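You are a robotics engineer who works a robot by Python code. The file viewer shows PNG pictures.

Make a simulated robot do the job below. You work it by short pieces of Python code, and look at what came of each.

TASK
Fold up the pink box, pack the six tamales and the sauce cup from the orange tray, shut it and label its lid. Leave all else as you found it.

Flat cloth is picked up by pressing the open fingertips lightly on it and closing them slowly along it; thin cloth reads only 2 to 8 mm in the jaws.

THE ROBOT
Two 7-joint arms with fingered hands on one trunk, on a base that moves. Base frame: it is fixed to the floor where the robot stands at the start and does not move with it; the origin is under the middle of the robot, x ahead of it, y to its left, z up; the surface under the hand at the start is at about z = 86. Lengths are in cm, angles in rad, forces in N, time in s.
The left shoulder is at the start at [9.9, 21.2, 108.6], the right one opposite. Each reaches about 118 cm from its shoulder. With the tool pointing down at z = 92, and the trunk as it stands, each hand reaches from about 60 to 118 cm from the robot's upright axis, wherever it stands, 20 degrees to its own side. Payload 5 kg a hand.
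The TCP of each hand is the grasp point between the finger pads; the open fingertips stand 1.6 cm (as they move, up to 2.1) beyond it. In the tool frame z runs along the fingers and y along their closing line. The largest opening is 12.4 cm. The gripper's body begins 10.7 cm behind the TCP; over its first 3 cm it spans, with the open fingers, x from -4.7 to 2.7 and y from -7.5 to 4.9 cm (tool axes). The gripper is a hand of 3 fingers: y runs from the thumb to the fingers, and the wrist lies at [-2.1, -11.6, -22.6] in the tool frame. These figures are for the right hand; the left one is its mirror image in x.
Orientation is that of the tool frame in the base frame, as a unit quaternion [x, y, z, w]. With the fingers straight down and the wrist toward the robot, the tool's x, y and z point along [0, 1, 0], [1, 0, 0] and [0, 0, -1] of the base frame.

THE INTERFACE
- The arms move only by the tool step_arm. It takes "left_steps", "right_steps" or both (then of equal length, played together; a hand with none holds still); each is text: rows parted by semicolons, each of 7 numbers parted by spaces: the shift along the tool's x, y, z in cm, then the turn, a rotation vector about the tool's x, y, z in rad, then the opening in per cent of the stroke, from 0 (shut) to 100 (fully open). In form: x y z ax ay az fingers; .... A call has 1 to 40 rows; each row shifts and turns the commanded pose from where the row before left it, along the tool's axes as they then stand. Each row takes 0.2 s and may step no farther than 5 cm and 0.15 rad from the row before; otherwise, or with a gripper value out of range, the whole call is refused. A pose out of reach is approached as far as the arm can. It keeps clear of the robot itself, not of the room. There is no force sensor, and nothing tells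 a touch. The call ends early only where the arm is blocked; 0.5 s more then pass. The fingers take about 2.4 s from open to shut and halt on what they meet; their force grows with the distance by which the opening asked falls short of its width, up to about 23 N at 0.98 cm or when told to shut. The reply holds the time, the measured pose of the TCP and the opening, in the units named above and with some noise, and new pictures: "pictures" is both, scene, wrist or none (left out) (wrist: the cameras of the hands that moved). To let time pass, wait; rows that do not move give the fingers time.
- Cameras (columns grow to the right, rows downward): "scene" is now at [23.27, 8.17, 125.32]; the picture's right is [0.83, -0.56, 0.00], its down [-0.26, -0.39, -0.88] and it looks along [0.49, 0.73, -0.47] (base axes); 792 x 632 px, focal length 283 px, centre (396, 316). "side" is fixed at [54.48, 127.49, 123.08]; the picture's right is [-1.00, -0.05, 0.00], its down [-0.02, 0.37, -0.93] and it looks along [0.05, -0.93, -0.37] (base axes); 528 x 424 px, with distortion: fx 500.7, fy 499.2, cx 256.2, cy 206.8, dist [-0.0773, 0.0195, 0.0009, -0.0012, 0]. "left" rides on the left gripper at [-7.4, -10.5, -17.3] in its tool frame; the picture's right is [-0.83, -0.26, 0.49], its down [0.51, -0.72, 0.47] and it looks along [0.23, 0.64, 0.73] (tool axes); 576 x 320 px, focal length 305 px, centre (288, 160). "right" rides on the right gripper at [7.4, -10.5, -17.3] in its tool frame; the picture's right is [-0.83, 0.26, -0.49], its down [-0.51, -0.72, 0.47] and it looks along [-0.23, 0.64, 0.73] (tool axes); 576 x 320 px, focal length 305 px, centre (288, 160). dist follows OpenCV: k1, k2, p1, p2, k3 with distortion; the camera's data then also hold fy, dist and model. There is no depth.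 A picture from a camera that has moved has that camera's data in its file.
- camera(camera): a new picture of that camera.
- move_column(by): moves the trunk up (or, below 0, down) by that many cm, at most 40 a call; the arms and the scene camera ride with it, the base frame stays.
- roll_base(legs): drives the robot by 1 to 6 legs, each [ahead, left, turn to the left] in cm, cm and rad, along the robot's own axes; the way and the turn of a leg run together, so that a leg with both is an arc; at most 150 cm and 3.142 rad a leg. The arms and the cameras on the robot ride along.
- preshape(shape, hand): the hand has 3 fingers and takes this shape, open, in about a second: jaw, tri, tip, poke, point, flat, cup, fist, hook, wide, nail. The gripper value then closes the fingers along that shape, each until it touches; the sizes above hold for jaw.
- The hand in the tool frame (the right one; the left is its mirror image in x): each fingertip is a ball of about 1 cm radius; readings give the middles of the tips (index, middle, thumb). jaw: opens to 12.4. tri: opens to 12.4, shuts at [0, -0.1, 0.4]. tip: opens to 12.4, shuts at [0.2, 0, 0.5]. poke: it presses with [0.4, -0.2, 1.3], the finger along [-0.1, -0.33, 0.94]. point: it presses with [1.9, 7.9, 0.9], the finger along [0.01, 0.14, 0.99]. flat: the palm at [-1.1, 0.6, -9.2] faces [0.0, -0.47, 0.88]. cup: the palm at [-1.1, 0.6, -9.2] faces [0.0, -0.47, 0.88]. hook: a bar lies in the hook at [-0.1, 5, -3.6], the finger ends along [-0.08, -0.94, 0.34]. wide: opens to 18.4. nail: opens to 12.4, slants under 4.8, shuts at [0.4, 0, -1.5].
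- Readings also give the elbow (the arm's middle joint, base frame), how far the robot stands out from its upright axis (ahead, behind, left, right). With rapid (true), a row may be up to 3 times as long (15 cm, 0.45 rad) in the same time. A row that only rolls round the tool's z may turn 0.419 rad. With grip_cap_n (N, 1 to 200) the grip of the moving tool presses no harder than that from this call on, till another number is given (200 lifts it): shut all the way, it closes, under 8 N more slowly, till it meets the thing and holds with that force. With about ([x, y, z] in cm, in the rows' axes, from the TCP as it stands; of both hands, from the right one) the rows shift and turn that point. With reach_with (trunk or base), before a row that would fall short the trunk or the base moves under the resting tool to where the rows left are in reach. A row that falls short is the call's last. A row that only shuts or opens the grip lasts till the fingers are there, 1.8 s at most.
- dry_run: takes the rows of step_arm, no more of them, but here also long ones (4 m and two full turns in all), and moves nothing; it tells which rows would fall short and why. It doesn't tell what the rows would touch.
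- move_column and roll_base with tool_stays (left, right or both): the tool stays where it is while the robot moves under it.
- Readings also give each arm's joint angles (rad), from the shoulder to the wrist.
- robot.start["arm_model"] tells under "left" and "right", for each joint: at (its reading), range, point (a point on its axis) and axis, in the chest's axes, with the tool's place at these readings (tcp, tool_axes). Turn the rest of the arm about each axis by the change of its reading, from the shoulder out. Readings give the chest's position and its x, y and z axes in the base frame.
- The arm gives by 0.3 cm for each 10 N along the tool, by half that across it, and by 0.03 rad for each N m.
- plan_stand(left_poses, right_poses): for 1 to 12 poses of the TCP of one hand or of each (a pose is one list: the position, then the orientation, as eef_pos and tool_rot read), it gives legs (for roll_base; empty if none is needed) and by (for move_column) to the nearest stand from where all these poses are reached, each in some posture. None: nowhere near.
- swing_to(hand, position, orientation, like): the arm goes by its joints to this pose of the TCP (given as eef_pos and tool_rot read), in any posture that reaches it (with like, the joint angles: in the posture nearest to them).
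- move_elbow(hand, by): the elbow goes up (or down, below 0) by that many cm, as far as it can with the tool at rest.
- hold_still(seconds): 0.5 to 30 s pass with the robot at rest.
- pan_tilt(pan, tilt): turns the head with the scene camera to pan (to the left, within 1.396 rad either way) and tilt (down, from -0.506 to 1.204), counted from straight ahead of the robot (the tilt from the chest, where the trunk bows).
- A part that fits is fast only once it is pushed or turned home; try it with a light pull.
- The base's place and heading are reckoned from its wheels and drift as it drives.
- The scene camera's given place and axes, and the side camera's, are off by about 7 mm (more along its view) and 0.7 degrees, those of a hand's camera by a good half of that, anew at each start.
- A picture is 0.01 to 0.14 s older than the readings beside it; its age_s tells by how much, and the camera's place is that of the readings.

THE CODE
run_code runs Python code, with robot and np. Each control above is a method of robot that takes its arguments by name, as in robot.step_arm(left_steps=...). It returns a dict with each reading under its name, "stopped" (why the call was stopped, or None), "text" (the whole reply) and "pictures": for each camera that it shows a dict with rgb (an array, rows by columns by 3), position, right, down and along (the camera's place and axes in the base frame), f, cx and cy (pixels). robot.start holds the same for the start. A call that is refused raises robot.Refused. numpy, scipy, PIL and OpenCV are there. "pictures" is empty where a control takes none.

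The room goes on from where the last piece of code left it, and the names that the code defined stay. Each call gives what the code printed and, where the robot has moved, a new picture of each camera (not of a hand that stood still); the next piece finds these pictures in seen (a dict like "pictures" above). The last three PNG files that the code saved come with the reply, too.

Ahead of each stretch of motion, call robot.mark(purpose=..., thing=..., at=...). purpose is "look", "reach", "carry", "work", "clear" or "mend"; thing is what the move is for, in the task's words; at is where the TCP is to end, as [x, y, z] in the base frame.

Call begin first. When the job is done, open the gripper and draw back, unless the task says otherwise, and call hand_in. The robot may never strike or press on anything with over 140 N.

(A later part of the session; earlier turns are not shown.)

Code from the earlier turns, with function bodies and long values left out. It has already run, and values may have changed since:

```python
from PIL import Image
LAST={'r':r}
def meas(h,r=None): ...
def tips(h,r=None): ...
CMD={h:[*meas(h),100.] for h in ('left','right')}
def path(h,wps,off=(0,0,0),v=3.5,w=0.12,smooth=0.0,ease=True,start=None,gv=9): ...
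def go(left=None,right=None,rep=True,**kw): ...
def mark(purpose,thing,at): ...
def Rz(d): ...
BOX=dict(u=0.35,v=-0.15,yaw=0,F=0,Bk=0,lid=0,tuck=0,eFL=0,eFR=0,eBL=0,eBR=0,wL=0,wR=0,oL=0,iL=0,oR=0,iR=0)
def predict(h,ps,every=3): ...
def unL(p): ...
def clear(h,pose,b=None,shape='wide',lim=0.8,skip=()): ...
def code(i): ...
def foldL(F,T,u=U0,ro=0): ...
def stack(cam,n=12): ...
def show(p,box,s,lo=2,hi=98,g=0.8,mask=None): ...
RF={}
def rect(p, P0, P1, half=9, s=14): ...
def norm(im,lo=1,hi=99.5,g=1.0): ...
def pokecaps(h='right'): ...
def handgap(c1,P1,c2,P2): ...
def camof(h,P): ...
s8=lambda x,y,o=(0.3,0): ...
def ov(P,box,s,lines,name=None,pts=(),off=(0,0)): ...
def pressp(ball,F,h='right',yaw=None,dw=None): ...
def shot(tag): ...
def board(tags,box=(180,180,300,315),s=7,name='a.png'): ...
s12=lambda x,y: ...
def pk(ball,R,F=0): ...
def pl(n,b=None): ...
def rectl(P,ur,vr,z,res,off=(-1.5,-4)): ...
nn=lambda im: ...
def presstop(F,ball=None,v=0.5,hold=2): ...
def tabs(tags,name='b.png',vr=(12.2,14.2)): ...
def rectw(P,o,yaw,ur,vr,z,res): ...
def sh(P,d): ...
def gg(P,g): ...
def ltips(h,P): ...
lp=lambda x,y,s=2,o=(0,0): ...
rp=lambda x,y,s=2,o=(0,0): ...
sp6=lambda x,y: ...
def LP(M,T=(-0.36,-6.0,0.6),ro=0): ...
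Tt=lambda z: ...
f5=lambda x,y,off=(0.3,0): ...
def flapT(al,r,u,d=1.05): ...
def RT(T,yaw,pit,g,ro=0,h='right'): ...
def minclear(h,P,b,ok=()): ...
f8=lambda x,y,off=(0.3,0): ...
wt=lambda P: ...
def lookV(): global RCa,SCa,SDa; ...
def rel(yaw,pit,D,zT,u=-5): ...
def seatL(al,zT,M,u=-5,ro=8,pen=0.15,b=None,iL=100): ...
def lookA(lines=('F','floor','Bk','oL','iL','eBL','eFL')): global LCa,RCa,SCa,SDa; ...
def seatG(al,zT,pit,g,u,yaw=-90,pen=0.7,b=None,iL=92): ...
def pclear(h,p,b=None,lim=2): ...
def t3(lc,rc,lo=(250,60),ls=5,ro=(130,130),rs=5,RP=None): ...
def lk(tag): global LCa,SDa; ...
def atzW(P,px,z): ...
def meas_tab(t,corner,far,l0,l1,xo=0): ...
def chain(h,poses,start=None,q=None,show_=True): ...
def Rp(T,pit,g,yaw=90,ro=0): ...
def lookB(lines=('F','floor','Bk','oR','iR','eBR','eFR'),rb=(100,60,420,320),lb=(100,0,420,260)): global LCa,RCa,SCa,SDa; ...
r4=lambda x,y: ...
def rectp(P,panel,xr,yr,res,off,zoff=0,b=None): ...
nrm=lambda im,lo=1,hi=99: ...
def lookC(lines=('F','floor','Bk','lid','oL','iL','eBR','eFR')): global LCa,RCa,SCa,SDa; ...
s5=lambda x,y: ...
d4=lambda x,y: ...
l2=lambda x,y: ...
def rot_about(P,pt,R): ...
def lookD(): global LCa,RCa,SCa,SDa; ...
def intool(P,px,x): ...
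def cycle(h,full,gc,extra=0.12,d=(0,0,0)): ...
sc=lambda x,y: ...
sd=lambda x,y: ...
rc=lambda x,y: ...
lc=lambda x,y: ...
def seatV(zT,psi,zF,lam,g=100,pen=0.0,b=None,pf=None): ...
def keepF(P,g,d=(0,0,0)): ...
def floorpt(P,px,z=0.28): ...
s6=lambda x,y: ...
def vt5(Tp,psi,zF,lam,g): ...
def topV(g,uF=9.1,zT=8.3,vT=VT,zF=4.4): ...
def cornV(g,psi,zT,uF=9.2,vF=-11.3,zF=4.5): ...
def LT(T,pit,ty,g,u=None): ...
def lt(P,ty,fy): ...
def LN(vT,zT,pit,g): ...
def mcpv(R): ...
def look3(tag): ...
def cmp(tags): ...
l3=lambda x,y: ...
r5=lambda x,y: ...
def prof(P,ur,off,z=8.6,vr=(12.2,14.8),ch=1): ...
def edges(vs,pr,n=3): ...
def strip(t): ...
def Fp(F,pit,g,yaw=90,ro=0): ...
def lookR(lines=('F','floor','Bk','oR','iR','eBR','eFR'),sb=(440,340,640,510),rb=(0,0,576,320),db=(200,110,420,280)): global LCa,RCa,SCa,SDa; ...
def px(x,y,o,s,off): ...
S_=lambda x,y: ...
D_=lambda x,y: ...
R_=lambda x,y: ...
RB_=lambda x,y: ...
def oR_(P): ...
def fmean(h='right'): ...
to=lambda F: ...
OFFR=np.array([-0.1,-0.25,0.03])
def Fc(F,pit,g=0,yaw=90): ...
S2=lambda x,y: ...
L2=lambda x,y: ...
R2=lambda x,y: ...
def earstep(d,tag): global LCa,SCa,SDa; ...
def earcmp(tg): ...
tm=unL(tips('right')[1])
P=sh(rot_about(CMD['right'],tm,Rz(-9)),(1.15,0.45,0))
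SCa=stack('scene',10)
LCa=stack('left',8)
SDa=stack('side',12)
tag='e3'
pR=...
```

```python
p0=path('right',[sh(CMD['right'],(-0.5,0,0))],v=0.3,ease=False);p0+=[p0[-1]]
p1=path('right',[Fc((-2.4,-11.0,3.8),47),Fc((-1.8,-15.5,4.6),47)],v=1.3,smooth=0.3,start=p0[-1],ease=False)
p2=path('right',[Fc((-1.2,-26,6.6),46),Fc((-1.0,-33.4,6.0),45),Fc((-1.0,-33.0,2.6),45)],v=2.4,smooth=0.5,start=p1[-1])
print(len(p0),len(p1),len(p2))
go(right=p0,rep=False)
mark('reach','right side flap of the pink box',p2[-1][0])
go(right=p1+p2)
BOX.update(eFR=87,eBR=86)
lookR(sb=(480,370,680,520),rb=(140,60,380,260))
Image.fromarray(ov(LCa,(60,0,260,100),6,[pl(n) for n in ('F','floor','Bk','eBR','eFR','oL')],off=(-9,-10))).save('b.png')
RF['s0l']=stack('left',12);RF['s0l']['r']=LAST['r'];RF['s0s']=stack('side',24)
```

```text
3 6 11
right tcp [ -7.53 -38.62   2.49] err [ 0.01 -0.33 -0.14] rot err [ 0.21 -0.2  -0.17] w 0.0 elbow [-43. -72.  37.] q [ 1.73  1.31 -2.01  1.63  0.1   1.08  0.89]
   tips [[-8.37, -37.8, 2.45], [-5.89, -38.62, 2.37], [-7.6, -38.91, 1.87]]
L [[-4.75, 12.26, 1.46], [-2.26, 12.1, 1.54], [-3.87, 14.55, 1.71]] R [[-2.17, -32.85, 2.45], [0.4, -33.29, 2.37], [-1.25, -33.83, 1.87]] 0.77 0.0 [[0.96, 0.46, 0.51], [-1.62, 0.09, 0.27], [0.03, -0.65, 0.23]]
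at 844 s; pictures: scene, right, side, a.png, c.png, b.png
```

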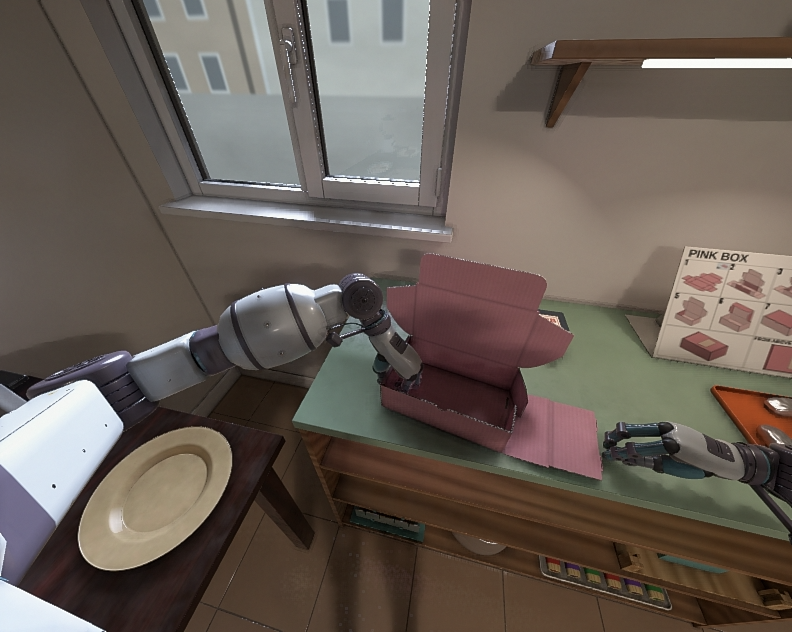

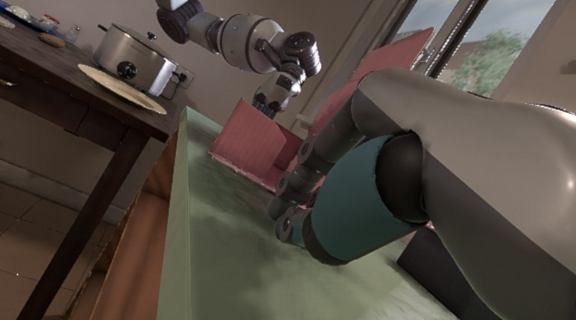

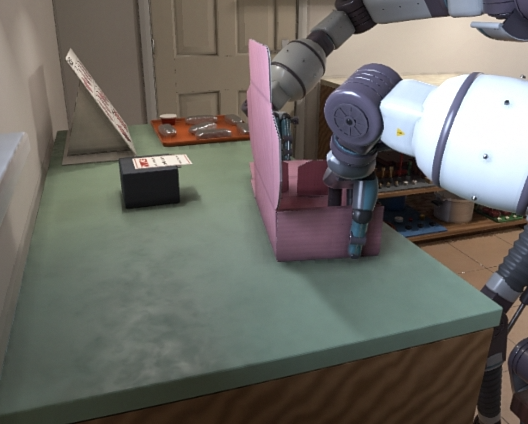

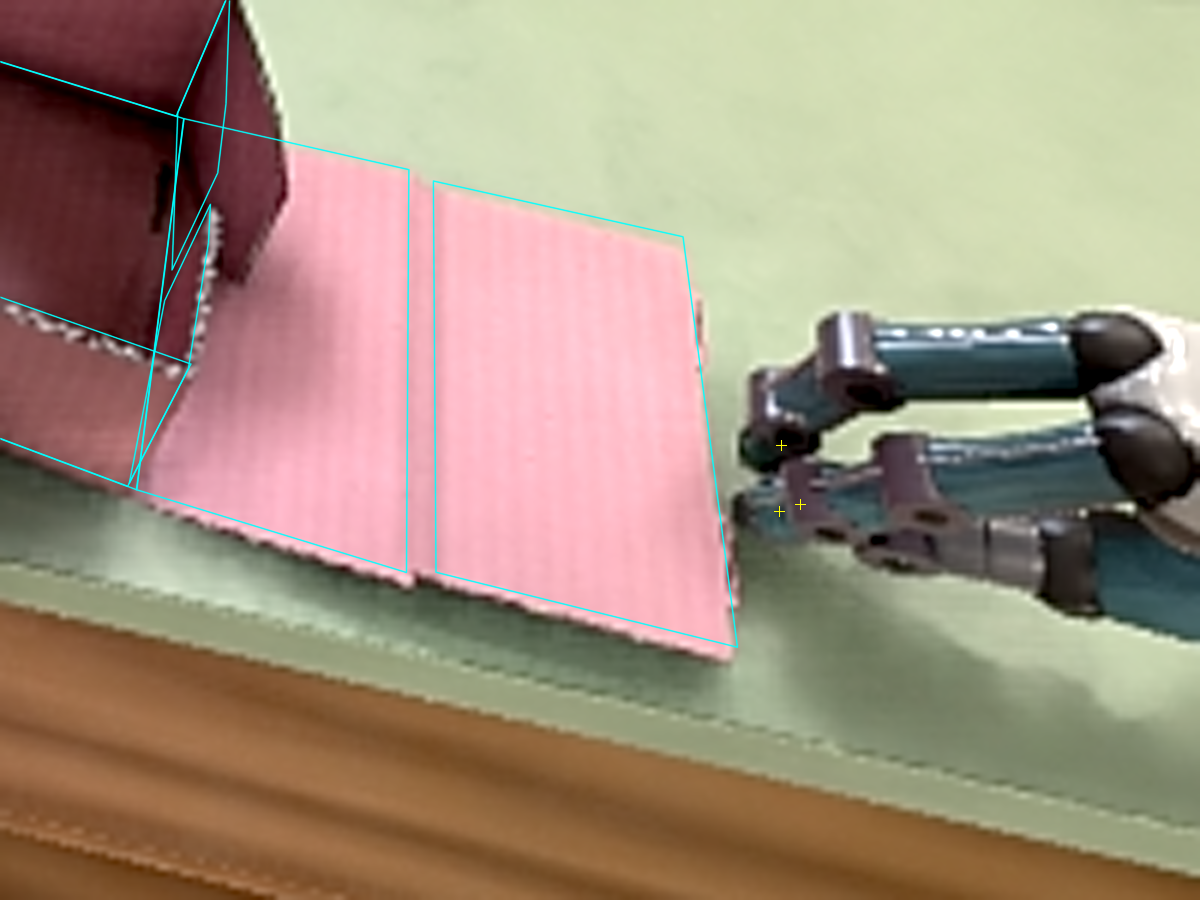

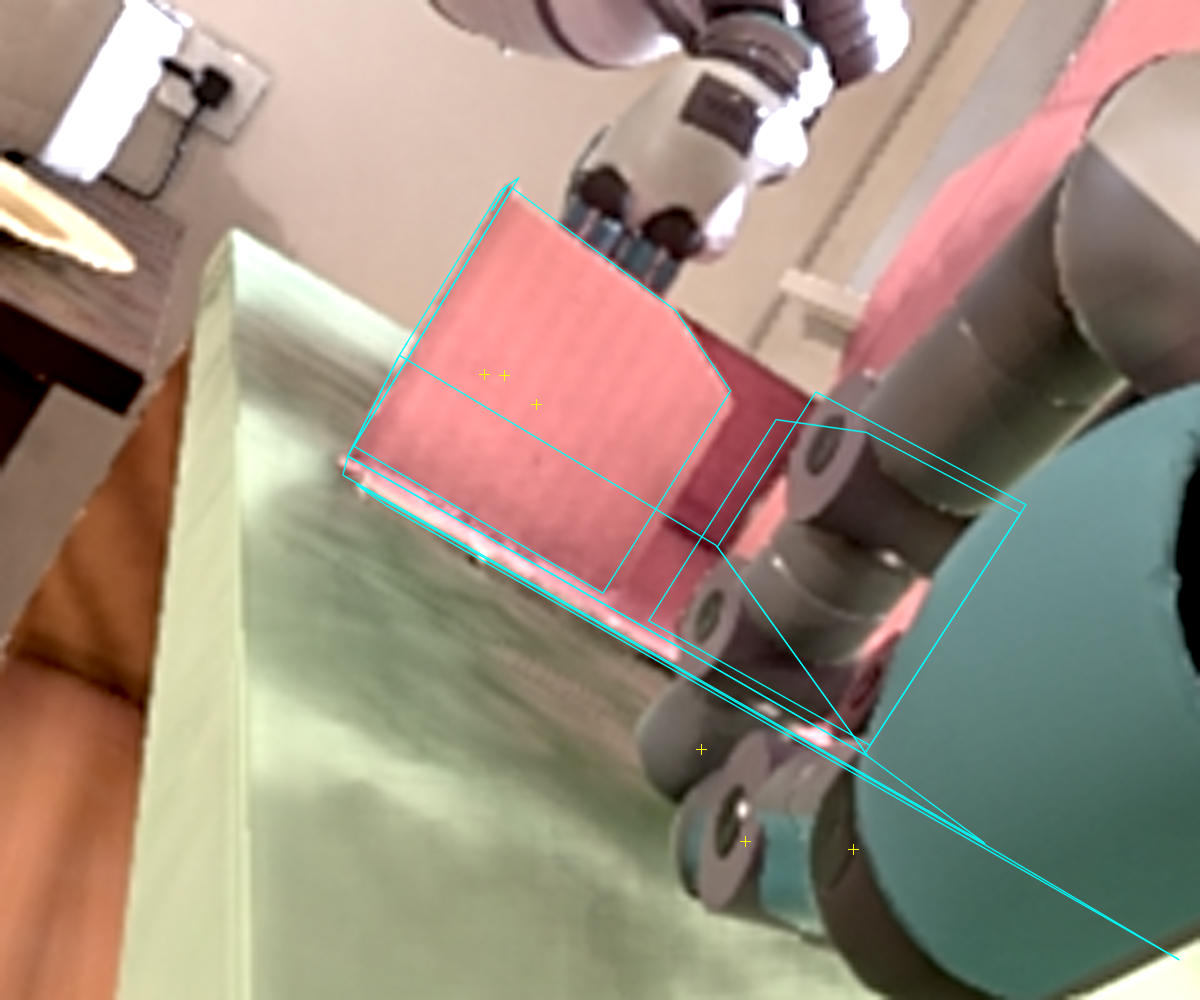

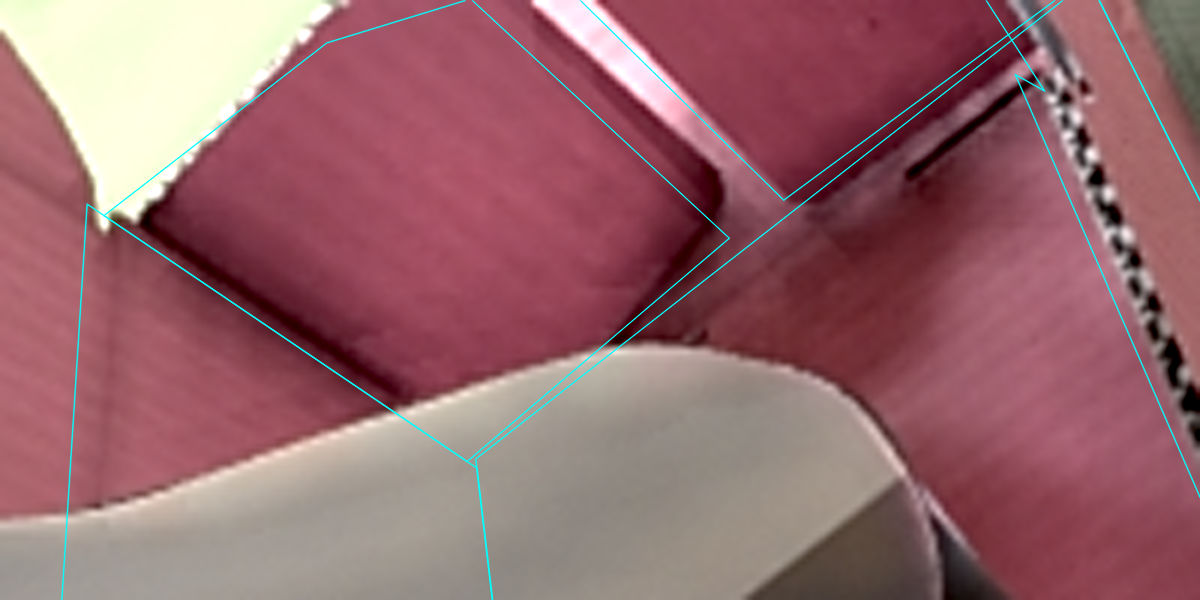

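```python
BOX.update(eBR=68,eFR=88)
p1=path('right',[Fc((-0.6,-33.0,5.5),45),Fc((0.5,-29,6.3),45),Fc((2.2,-20,5.1),45),Fc((2.2,-17.6,4.9),45)],v=2.6,smooth=0.5)
p2=path('right',[Fc((2.2,-14.6,4.8),45)],v=0.9,start=p1[-1],ease=False);p2+=[p2[-1]]
p3=path('right',[Fc((2.2,-16.2,4.9),45)],v=0.7,start=p2[-1],ease=False)
p4=path('right',[Fc((0.5,-26,6.5),45),Fc((-0.6,-33.4,6.0),45),Fc((-0.6,-33.0,2.45),45)],v=2.6,smooth=0.5,start=p3[-1])
print(len(p1),len(p2),len(p3),len(p4))
mark('mend','back right ear of the pink box',p2[-1][0])
go(right=p1[:-1]+p1[-1:]+p2,rep=False)
mark('reach','right side flap of the pink box',p4[-1][0])
go(right=p3+p4)
BOX.update(eBR=86)
lookR(sb=(480,370,680,520),rb=(140,60,380,260))
Image.fromarray(ov(LCa,(60,0,260,100),6,[pl(n) for n in ('F','floor','Bk','eBR','eFR','oL')],off=(-9,-10))).save('b.png')
```

```text
10 5 3 11
right tcp [ -7.06 -38.52   2.55] err [ 0.09 -0.16  0.07] rot err [ 0.23 -0.1  -0.12] w 0.0 elbow [-42. -72.  37.] q [ 1.74  1.3  -2.01  1.62  0.11  1.08  0.89]
   tips [[-7.9, -37.7, 2.52], [-5.42, -38.51, 2.43], [-7.13, -38.81, 1.93]]
L [[-4.75, 12.26, 1.45], [-2.26, 12.1, 1.53], [-3.87, 14.55, 1.69]] R [[-1.73, -32.68, 2.52], [0.85, -33.12, 2.43], [-0.8, -33.66, 1.93]] 0.76 0.0 [[0.96, 0.46, 0.51], [-1.62, 0.09, 0.27], [0.03, -0.65, 0.23]]
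at 850 s; pictures: scene, right, side, a.png, c.png, b.png
```

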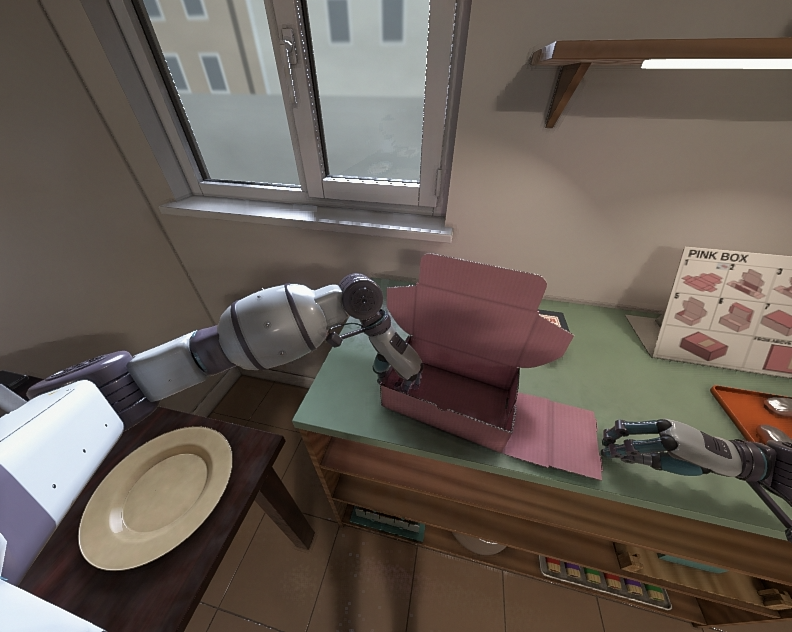

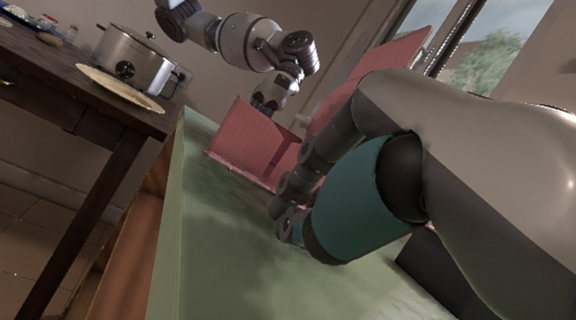

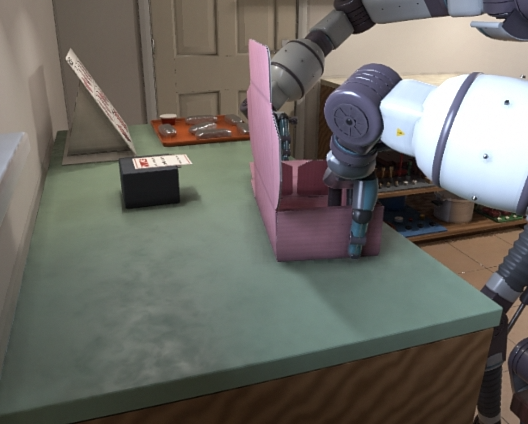

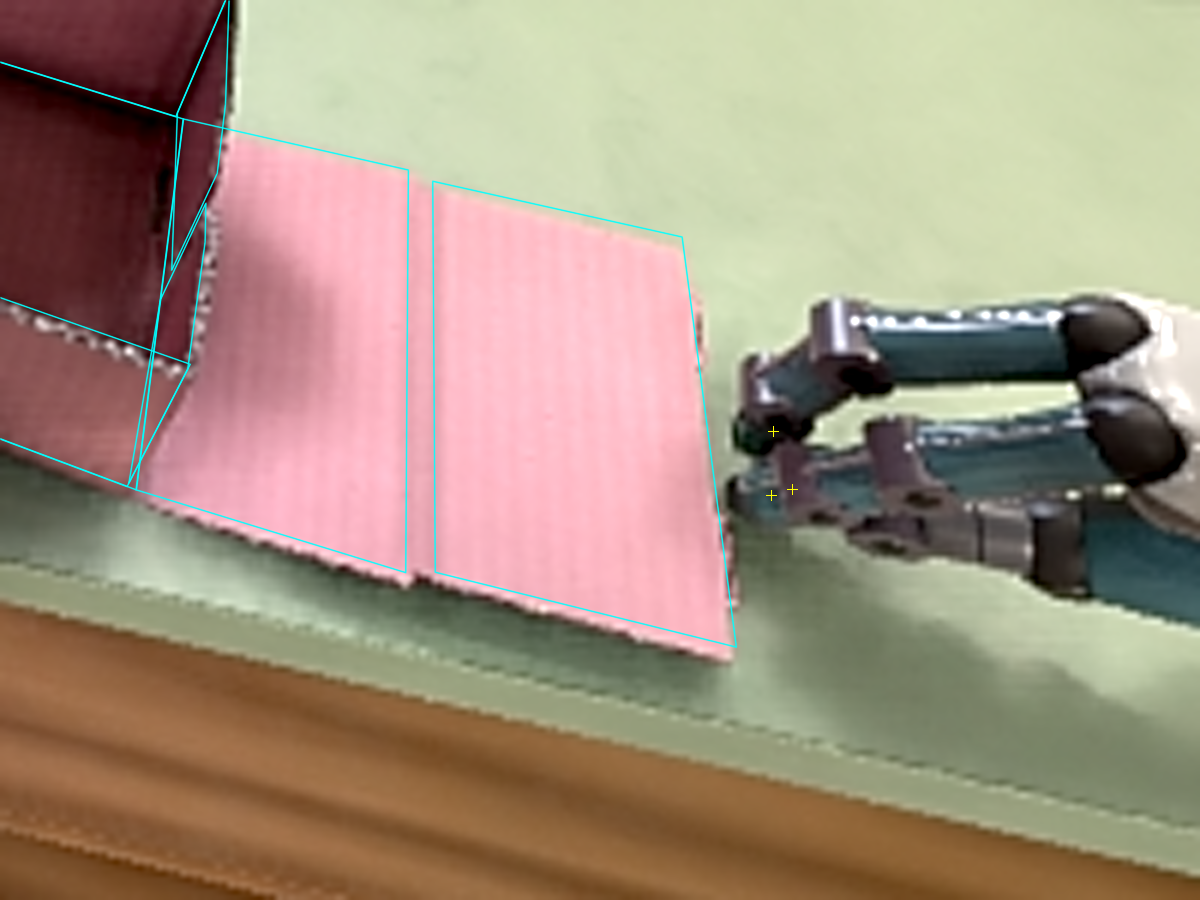

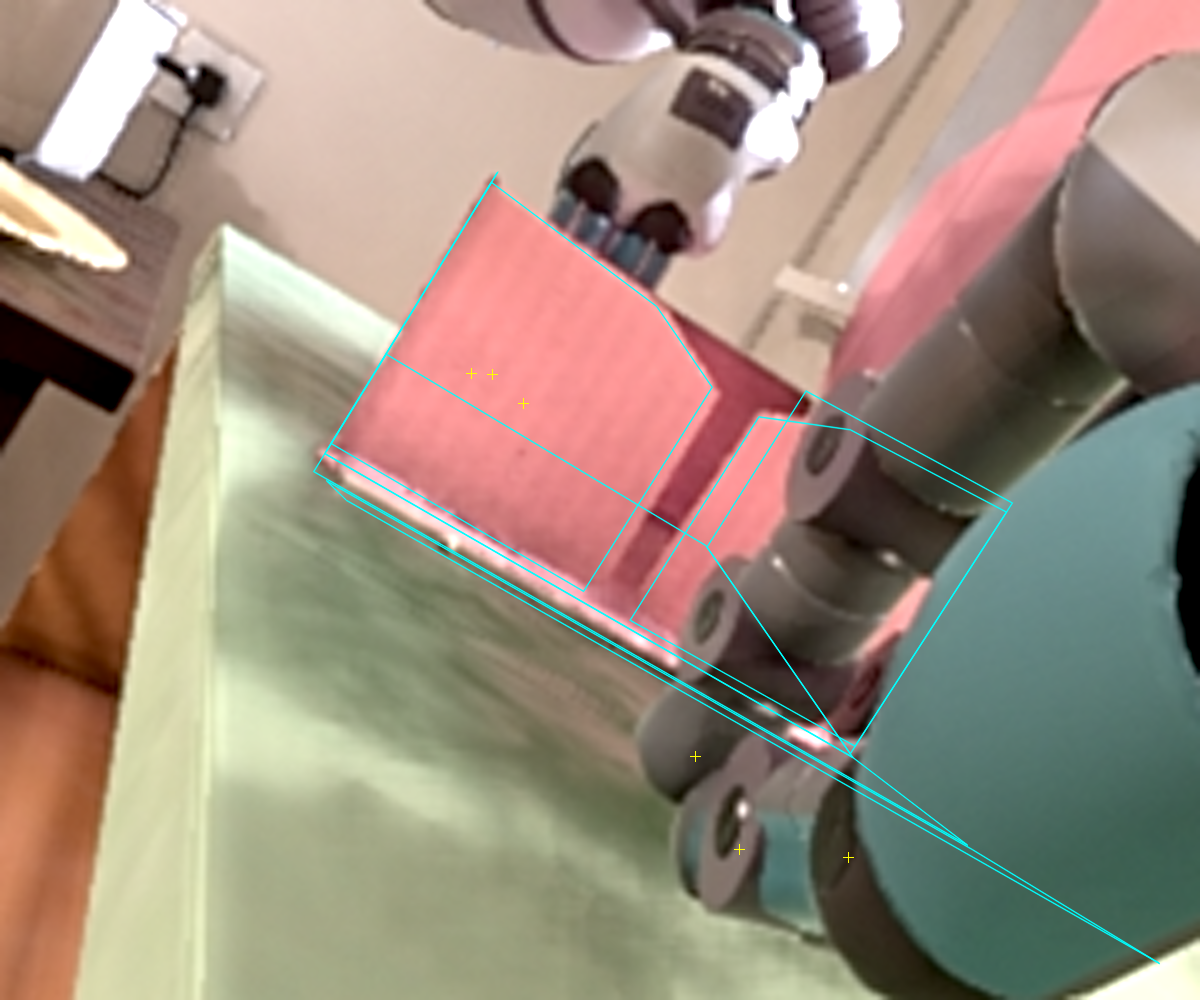

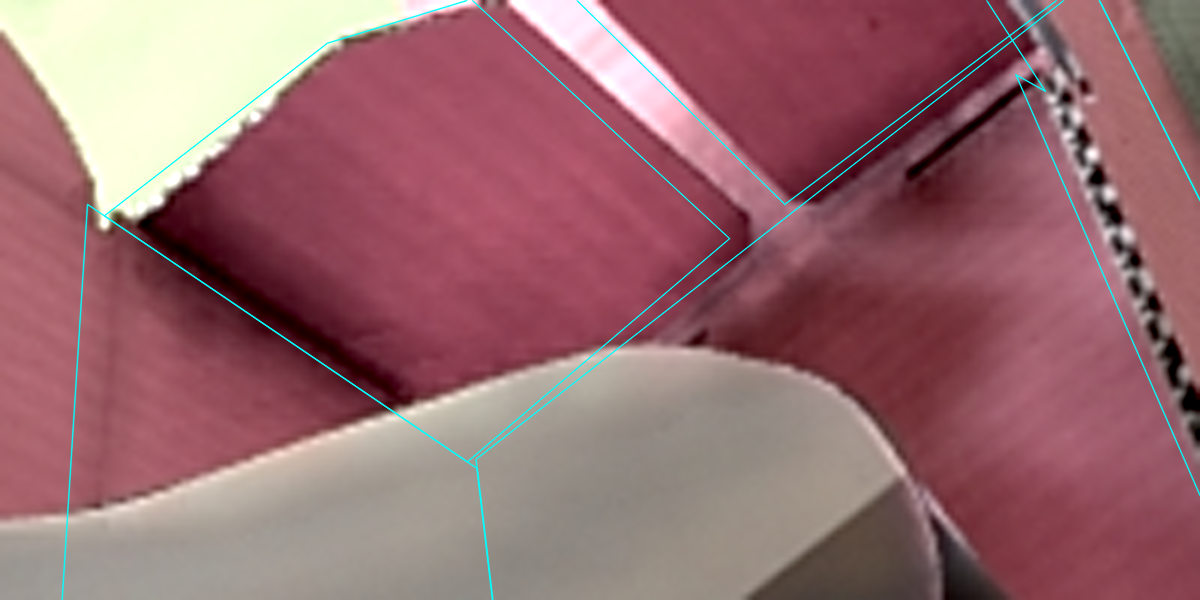

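```python
OFFR=np.array([0.05,-0.22,0.02])
p1=path('right',[Fc((-0.7,-32.1,2.2),45)],v=0.4,ease=False);p1+=[p1[-1]]
p2=path('right',[Fc((-0.7,-31.75,3.6),45),Fc((-0.7,-31.1,5.3),45),Fc((-0.8,-29.5,8.0),45),Fc((-0.9,-26.6,10.8),46)],v=1.0,smooth=0.3,start=p1[-1])
print(len(p1),len(p2))
mark('work','right side flap of the pink box',p2[-1][0])
go(right=p1+p2)
BOX.update(oR=35,iR=20)
lookR(sb=(460,340,660,500),rb=(60,0,380,320))
```

```text
4 13
right tcp [ -6.49 -32.39  11.11] err [ 0.15 -0.38  0.28] rot err [-0.08 -0.24 -0.43] w 0.0 elbow [-44. -72.  39.] q [ 1.84  1.34 -1.96  1.81  0.06  0.93  1.04]
   tips [[-7.34, -31.66, 11.12], [-4.84, -32.5, 10.94], [-6.48, -32.58, 10.61]]
L [[-4.75, 12.26, 1.44], [-2.26, 12.1, 1.52], [-3.85, 14.68, 1.65]] R [[-2.06, -26.62, 11.12], [0.54, -27.08, 10.94], [-1.07, -27.41, 10.61]] 0.75 0.0 [[0.95, 0.42, 0.42], [-1.65, -0.02, 0.23], [-0.04, -0.49, 0.22]]
at 854 s; pictures: scene, right, side, a.png, b.png, c.png
```

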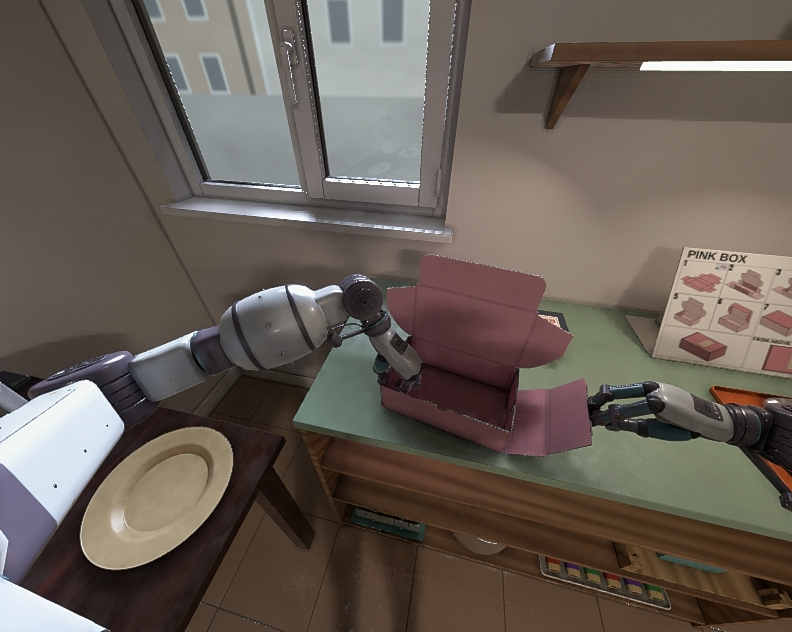

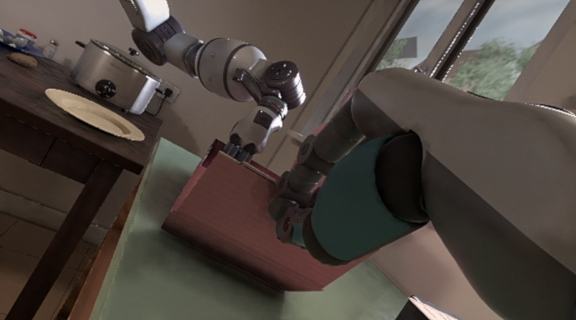

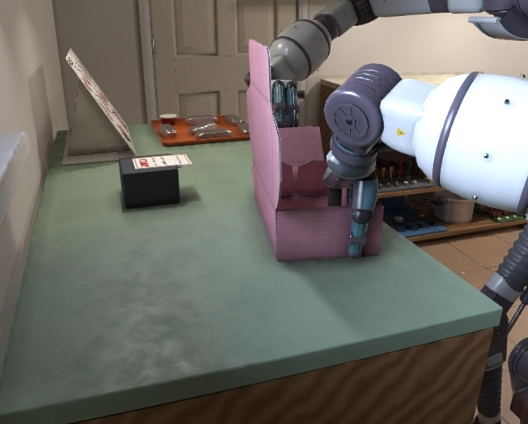

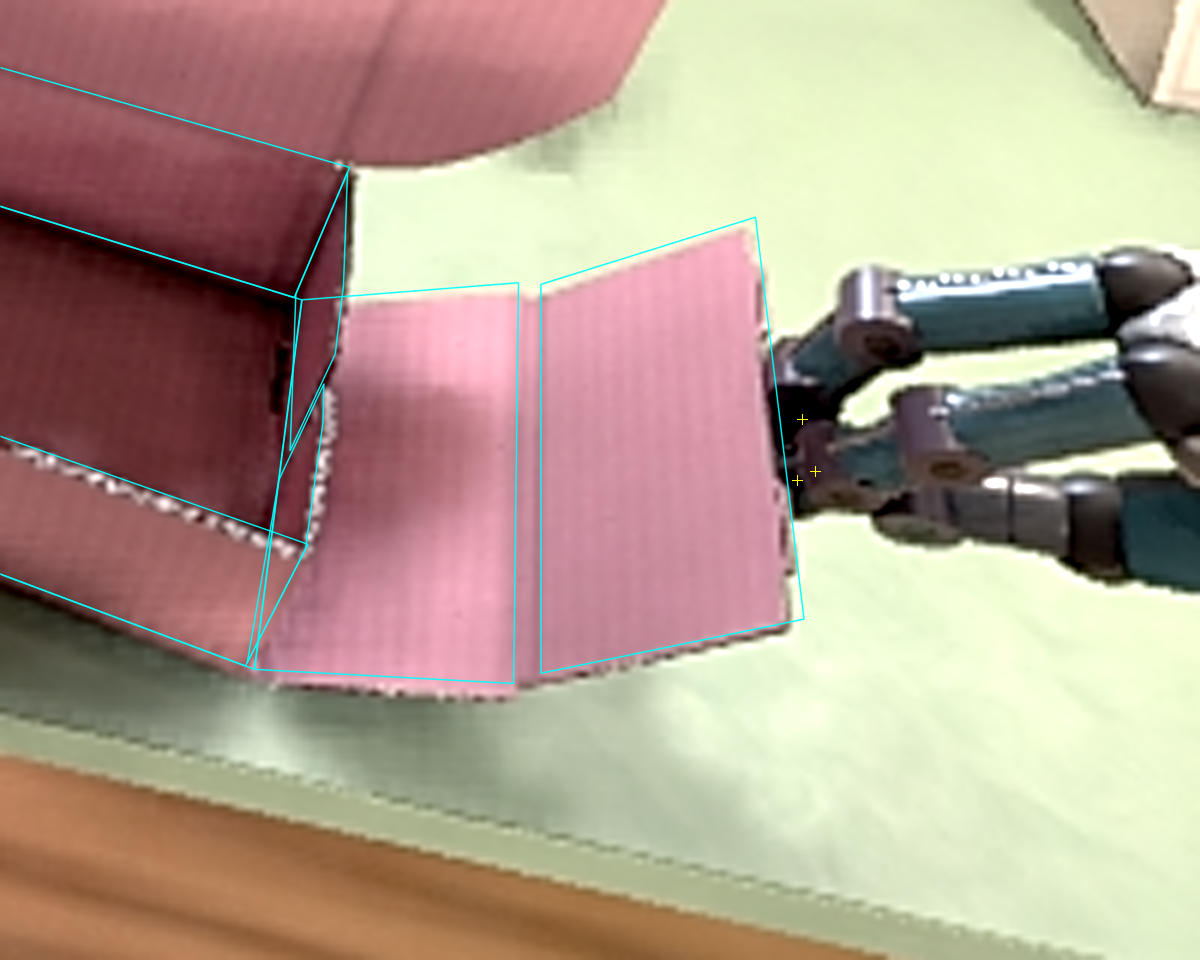

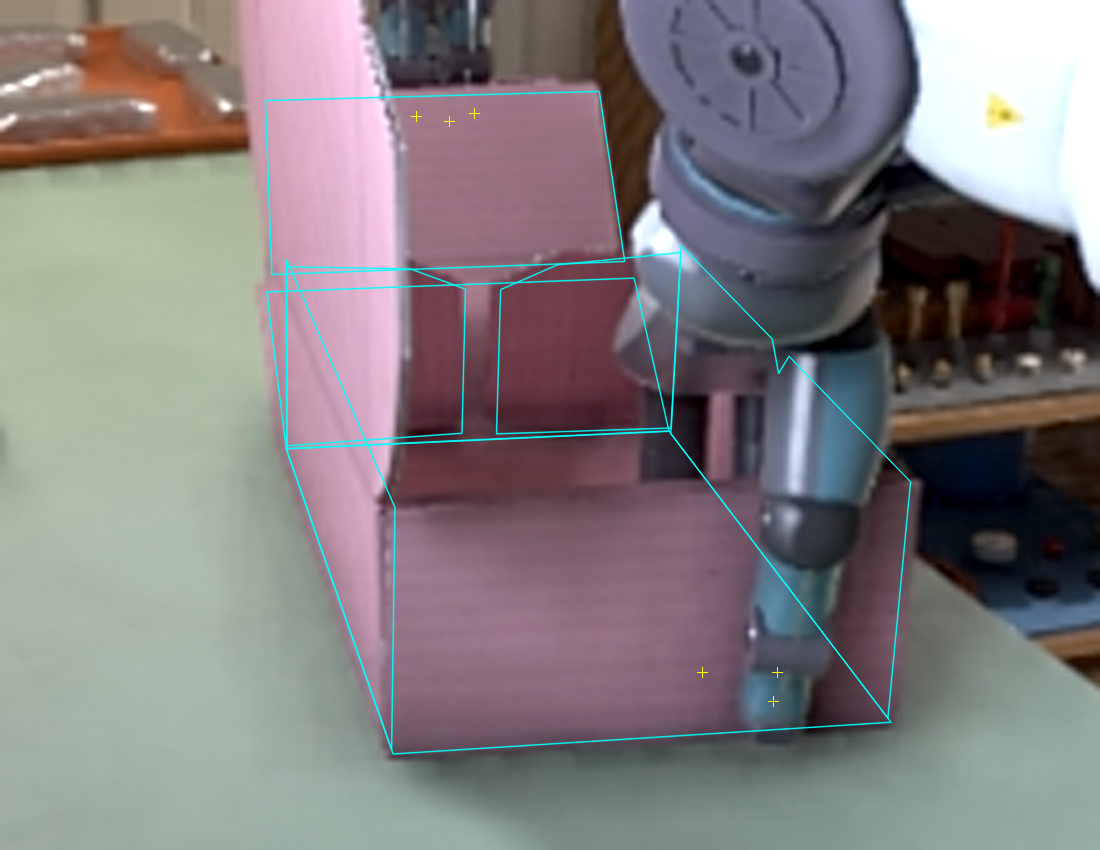

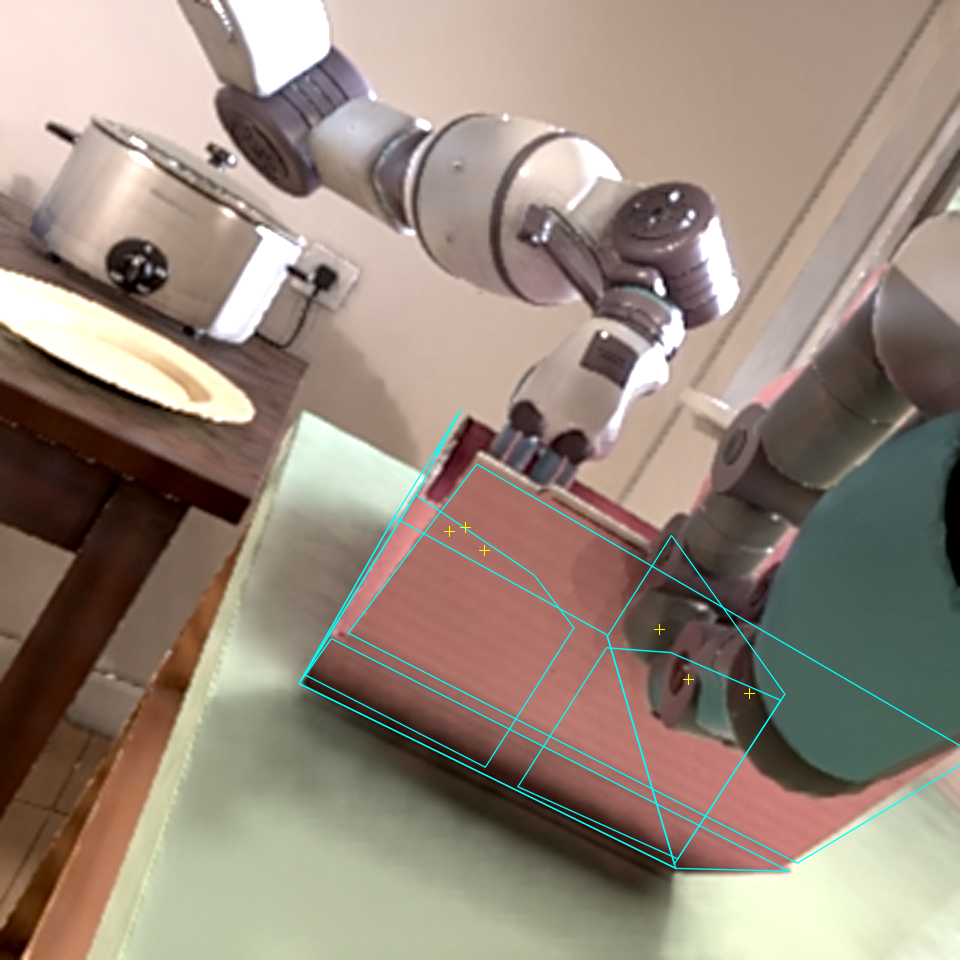

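```python
way=[Fc((-1.0,-24.3,11.8),46,5),Fc((-1.1,-21.5,12.4),47,16),Fc((-1.2,-17.5,12.7),48,28),Fc((-1.2,-12.9,12.6),48,28)]
pR=path('right',way,v=1.2,gv=5,smooth=0.3);print(len(pR),[round(p[2]) for p in pR]);predict('right',pR,5)
mark('work','right side wall of the pink box',pR[-1][0])
go(right=pR)
BOX.update(oR=88,iR=32,eBR=90,eFR=90)
lookR(sb=(440,320,620,480),rb=(60,0,380,320),db=(220,60,420,270))
```

```text
13 [1, 4, 8, 13, 17, 21, 25, 28, 28, 28, 28, 28, 28]
0 [ -6.6 -31.6  10.9] [ 1.84  1.33 -1.96  1.82  0.07  0.92  1.04] e 0.00 m 0.60 bulb,elb,wr [-19. -62.  25.] [-43. -73.  40.] [ -8. -56.  18.]
5 [ -6.1 -26.8  11.2] [ 1.81  1.28 -1.95  1.86  0.12  0.83  1.  ] e 0.00 m 0.62 bulb,elb,wr [-18. -59.  24.] [-41. -72.  39.] [ -8. -51.  18.]
10 [ -5.4 -21.3  10.9] [ 1.78  1.2  -1.92  1.9   0.17  0.74  0.96] e 0.00 m 0.62 bulb,elb,wr [-16. -54.  24.] [-38. -70.  38.] [ -7. -46.  17.]
12 [ -5.2 -20.1  10.9] [ 1.78  1.19 -1.92  1.9   0.18  0.71  0.95] e 0.00 m 0.61 bulb,elb,wr [-16. -54.  24.] [-37. -70.  38.] [ -7. -45.  17.]
right tcp [ -5.13 -20.48  10.94] err [ 0.07 -0.37  0.05] rot err [-0.03 -0.04  0.11] w 3.51 elbow [-37. -70.  38.] q [ 1.81  1.19 -1.93  1.9   0.18  0.72  0.96]
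   tips [[-5.78, -18.29, 12.51], [-3.35, -18.6, 12.55], [-5.21, -22.12, 8.65]]
L [[-4.77, 12.31, 1.46], [-2.26, 12.09, 1.52], [-3.85, 14.67, 1.65]] R [[-2.49, -13.17, 12.51], [-0.04, -13.11, 12.55], [-1.36, -16.88, 8.65]] 0.78 3.51 [[0.96, 2.55, 0.49], [-1.49, 2.62, 0.5], [-0.16, -2.8, 0.32]]
at 857 s; pictures: scene, right, side, a.png, b.png, c.png
```

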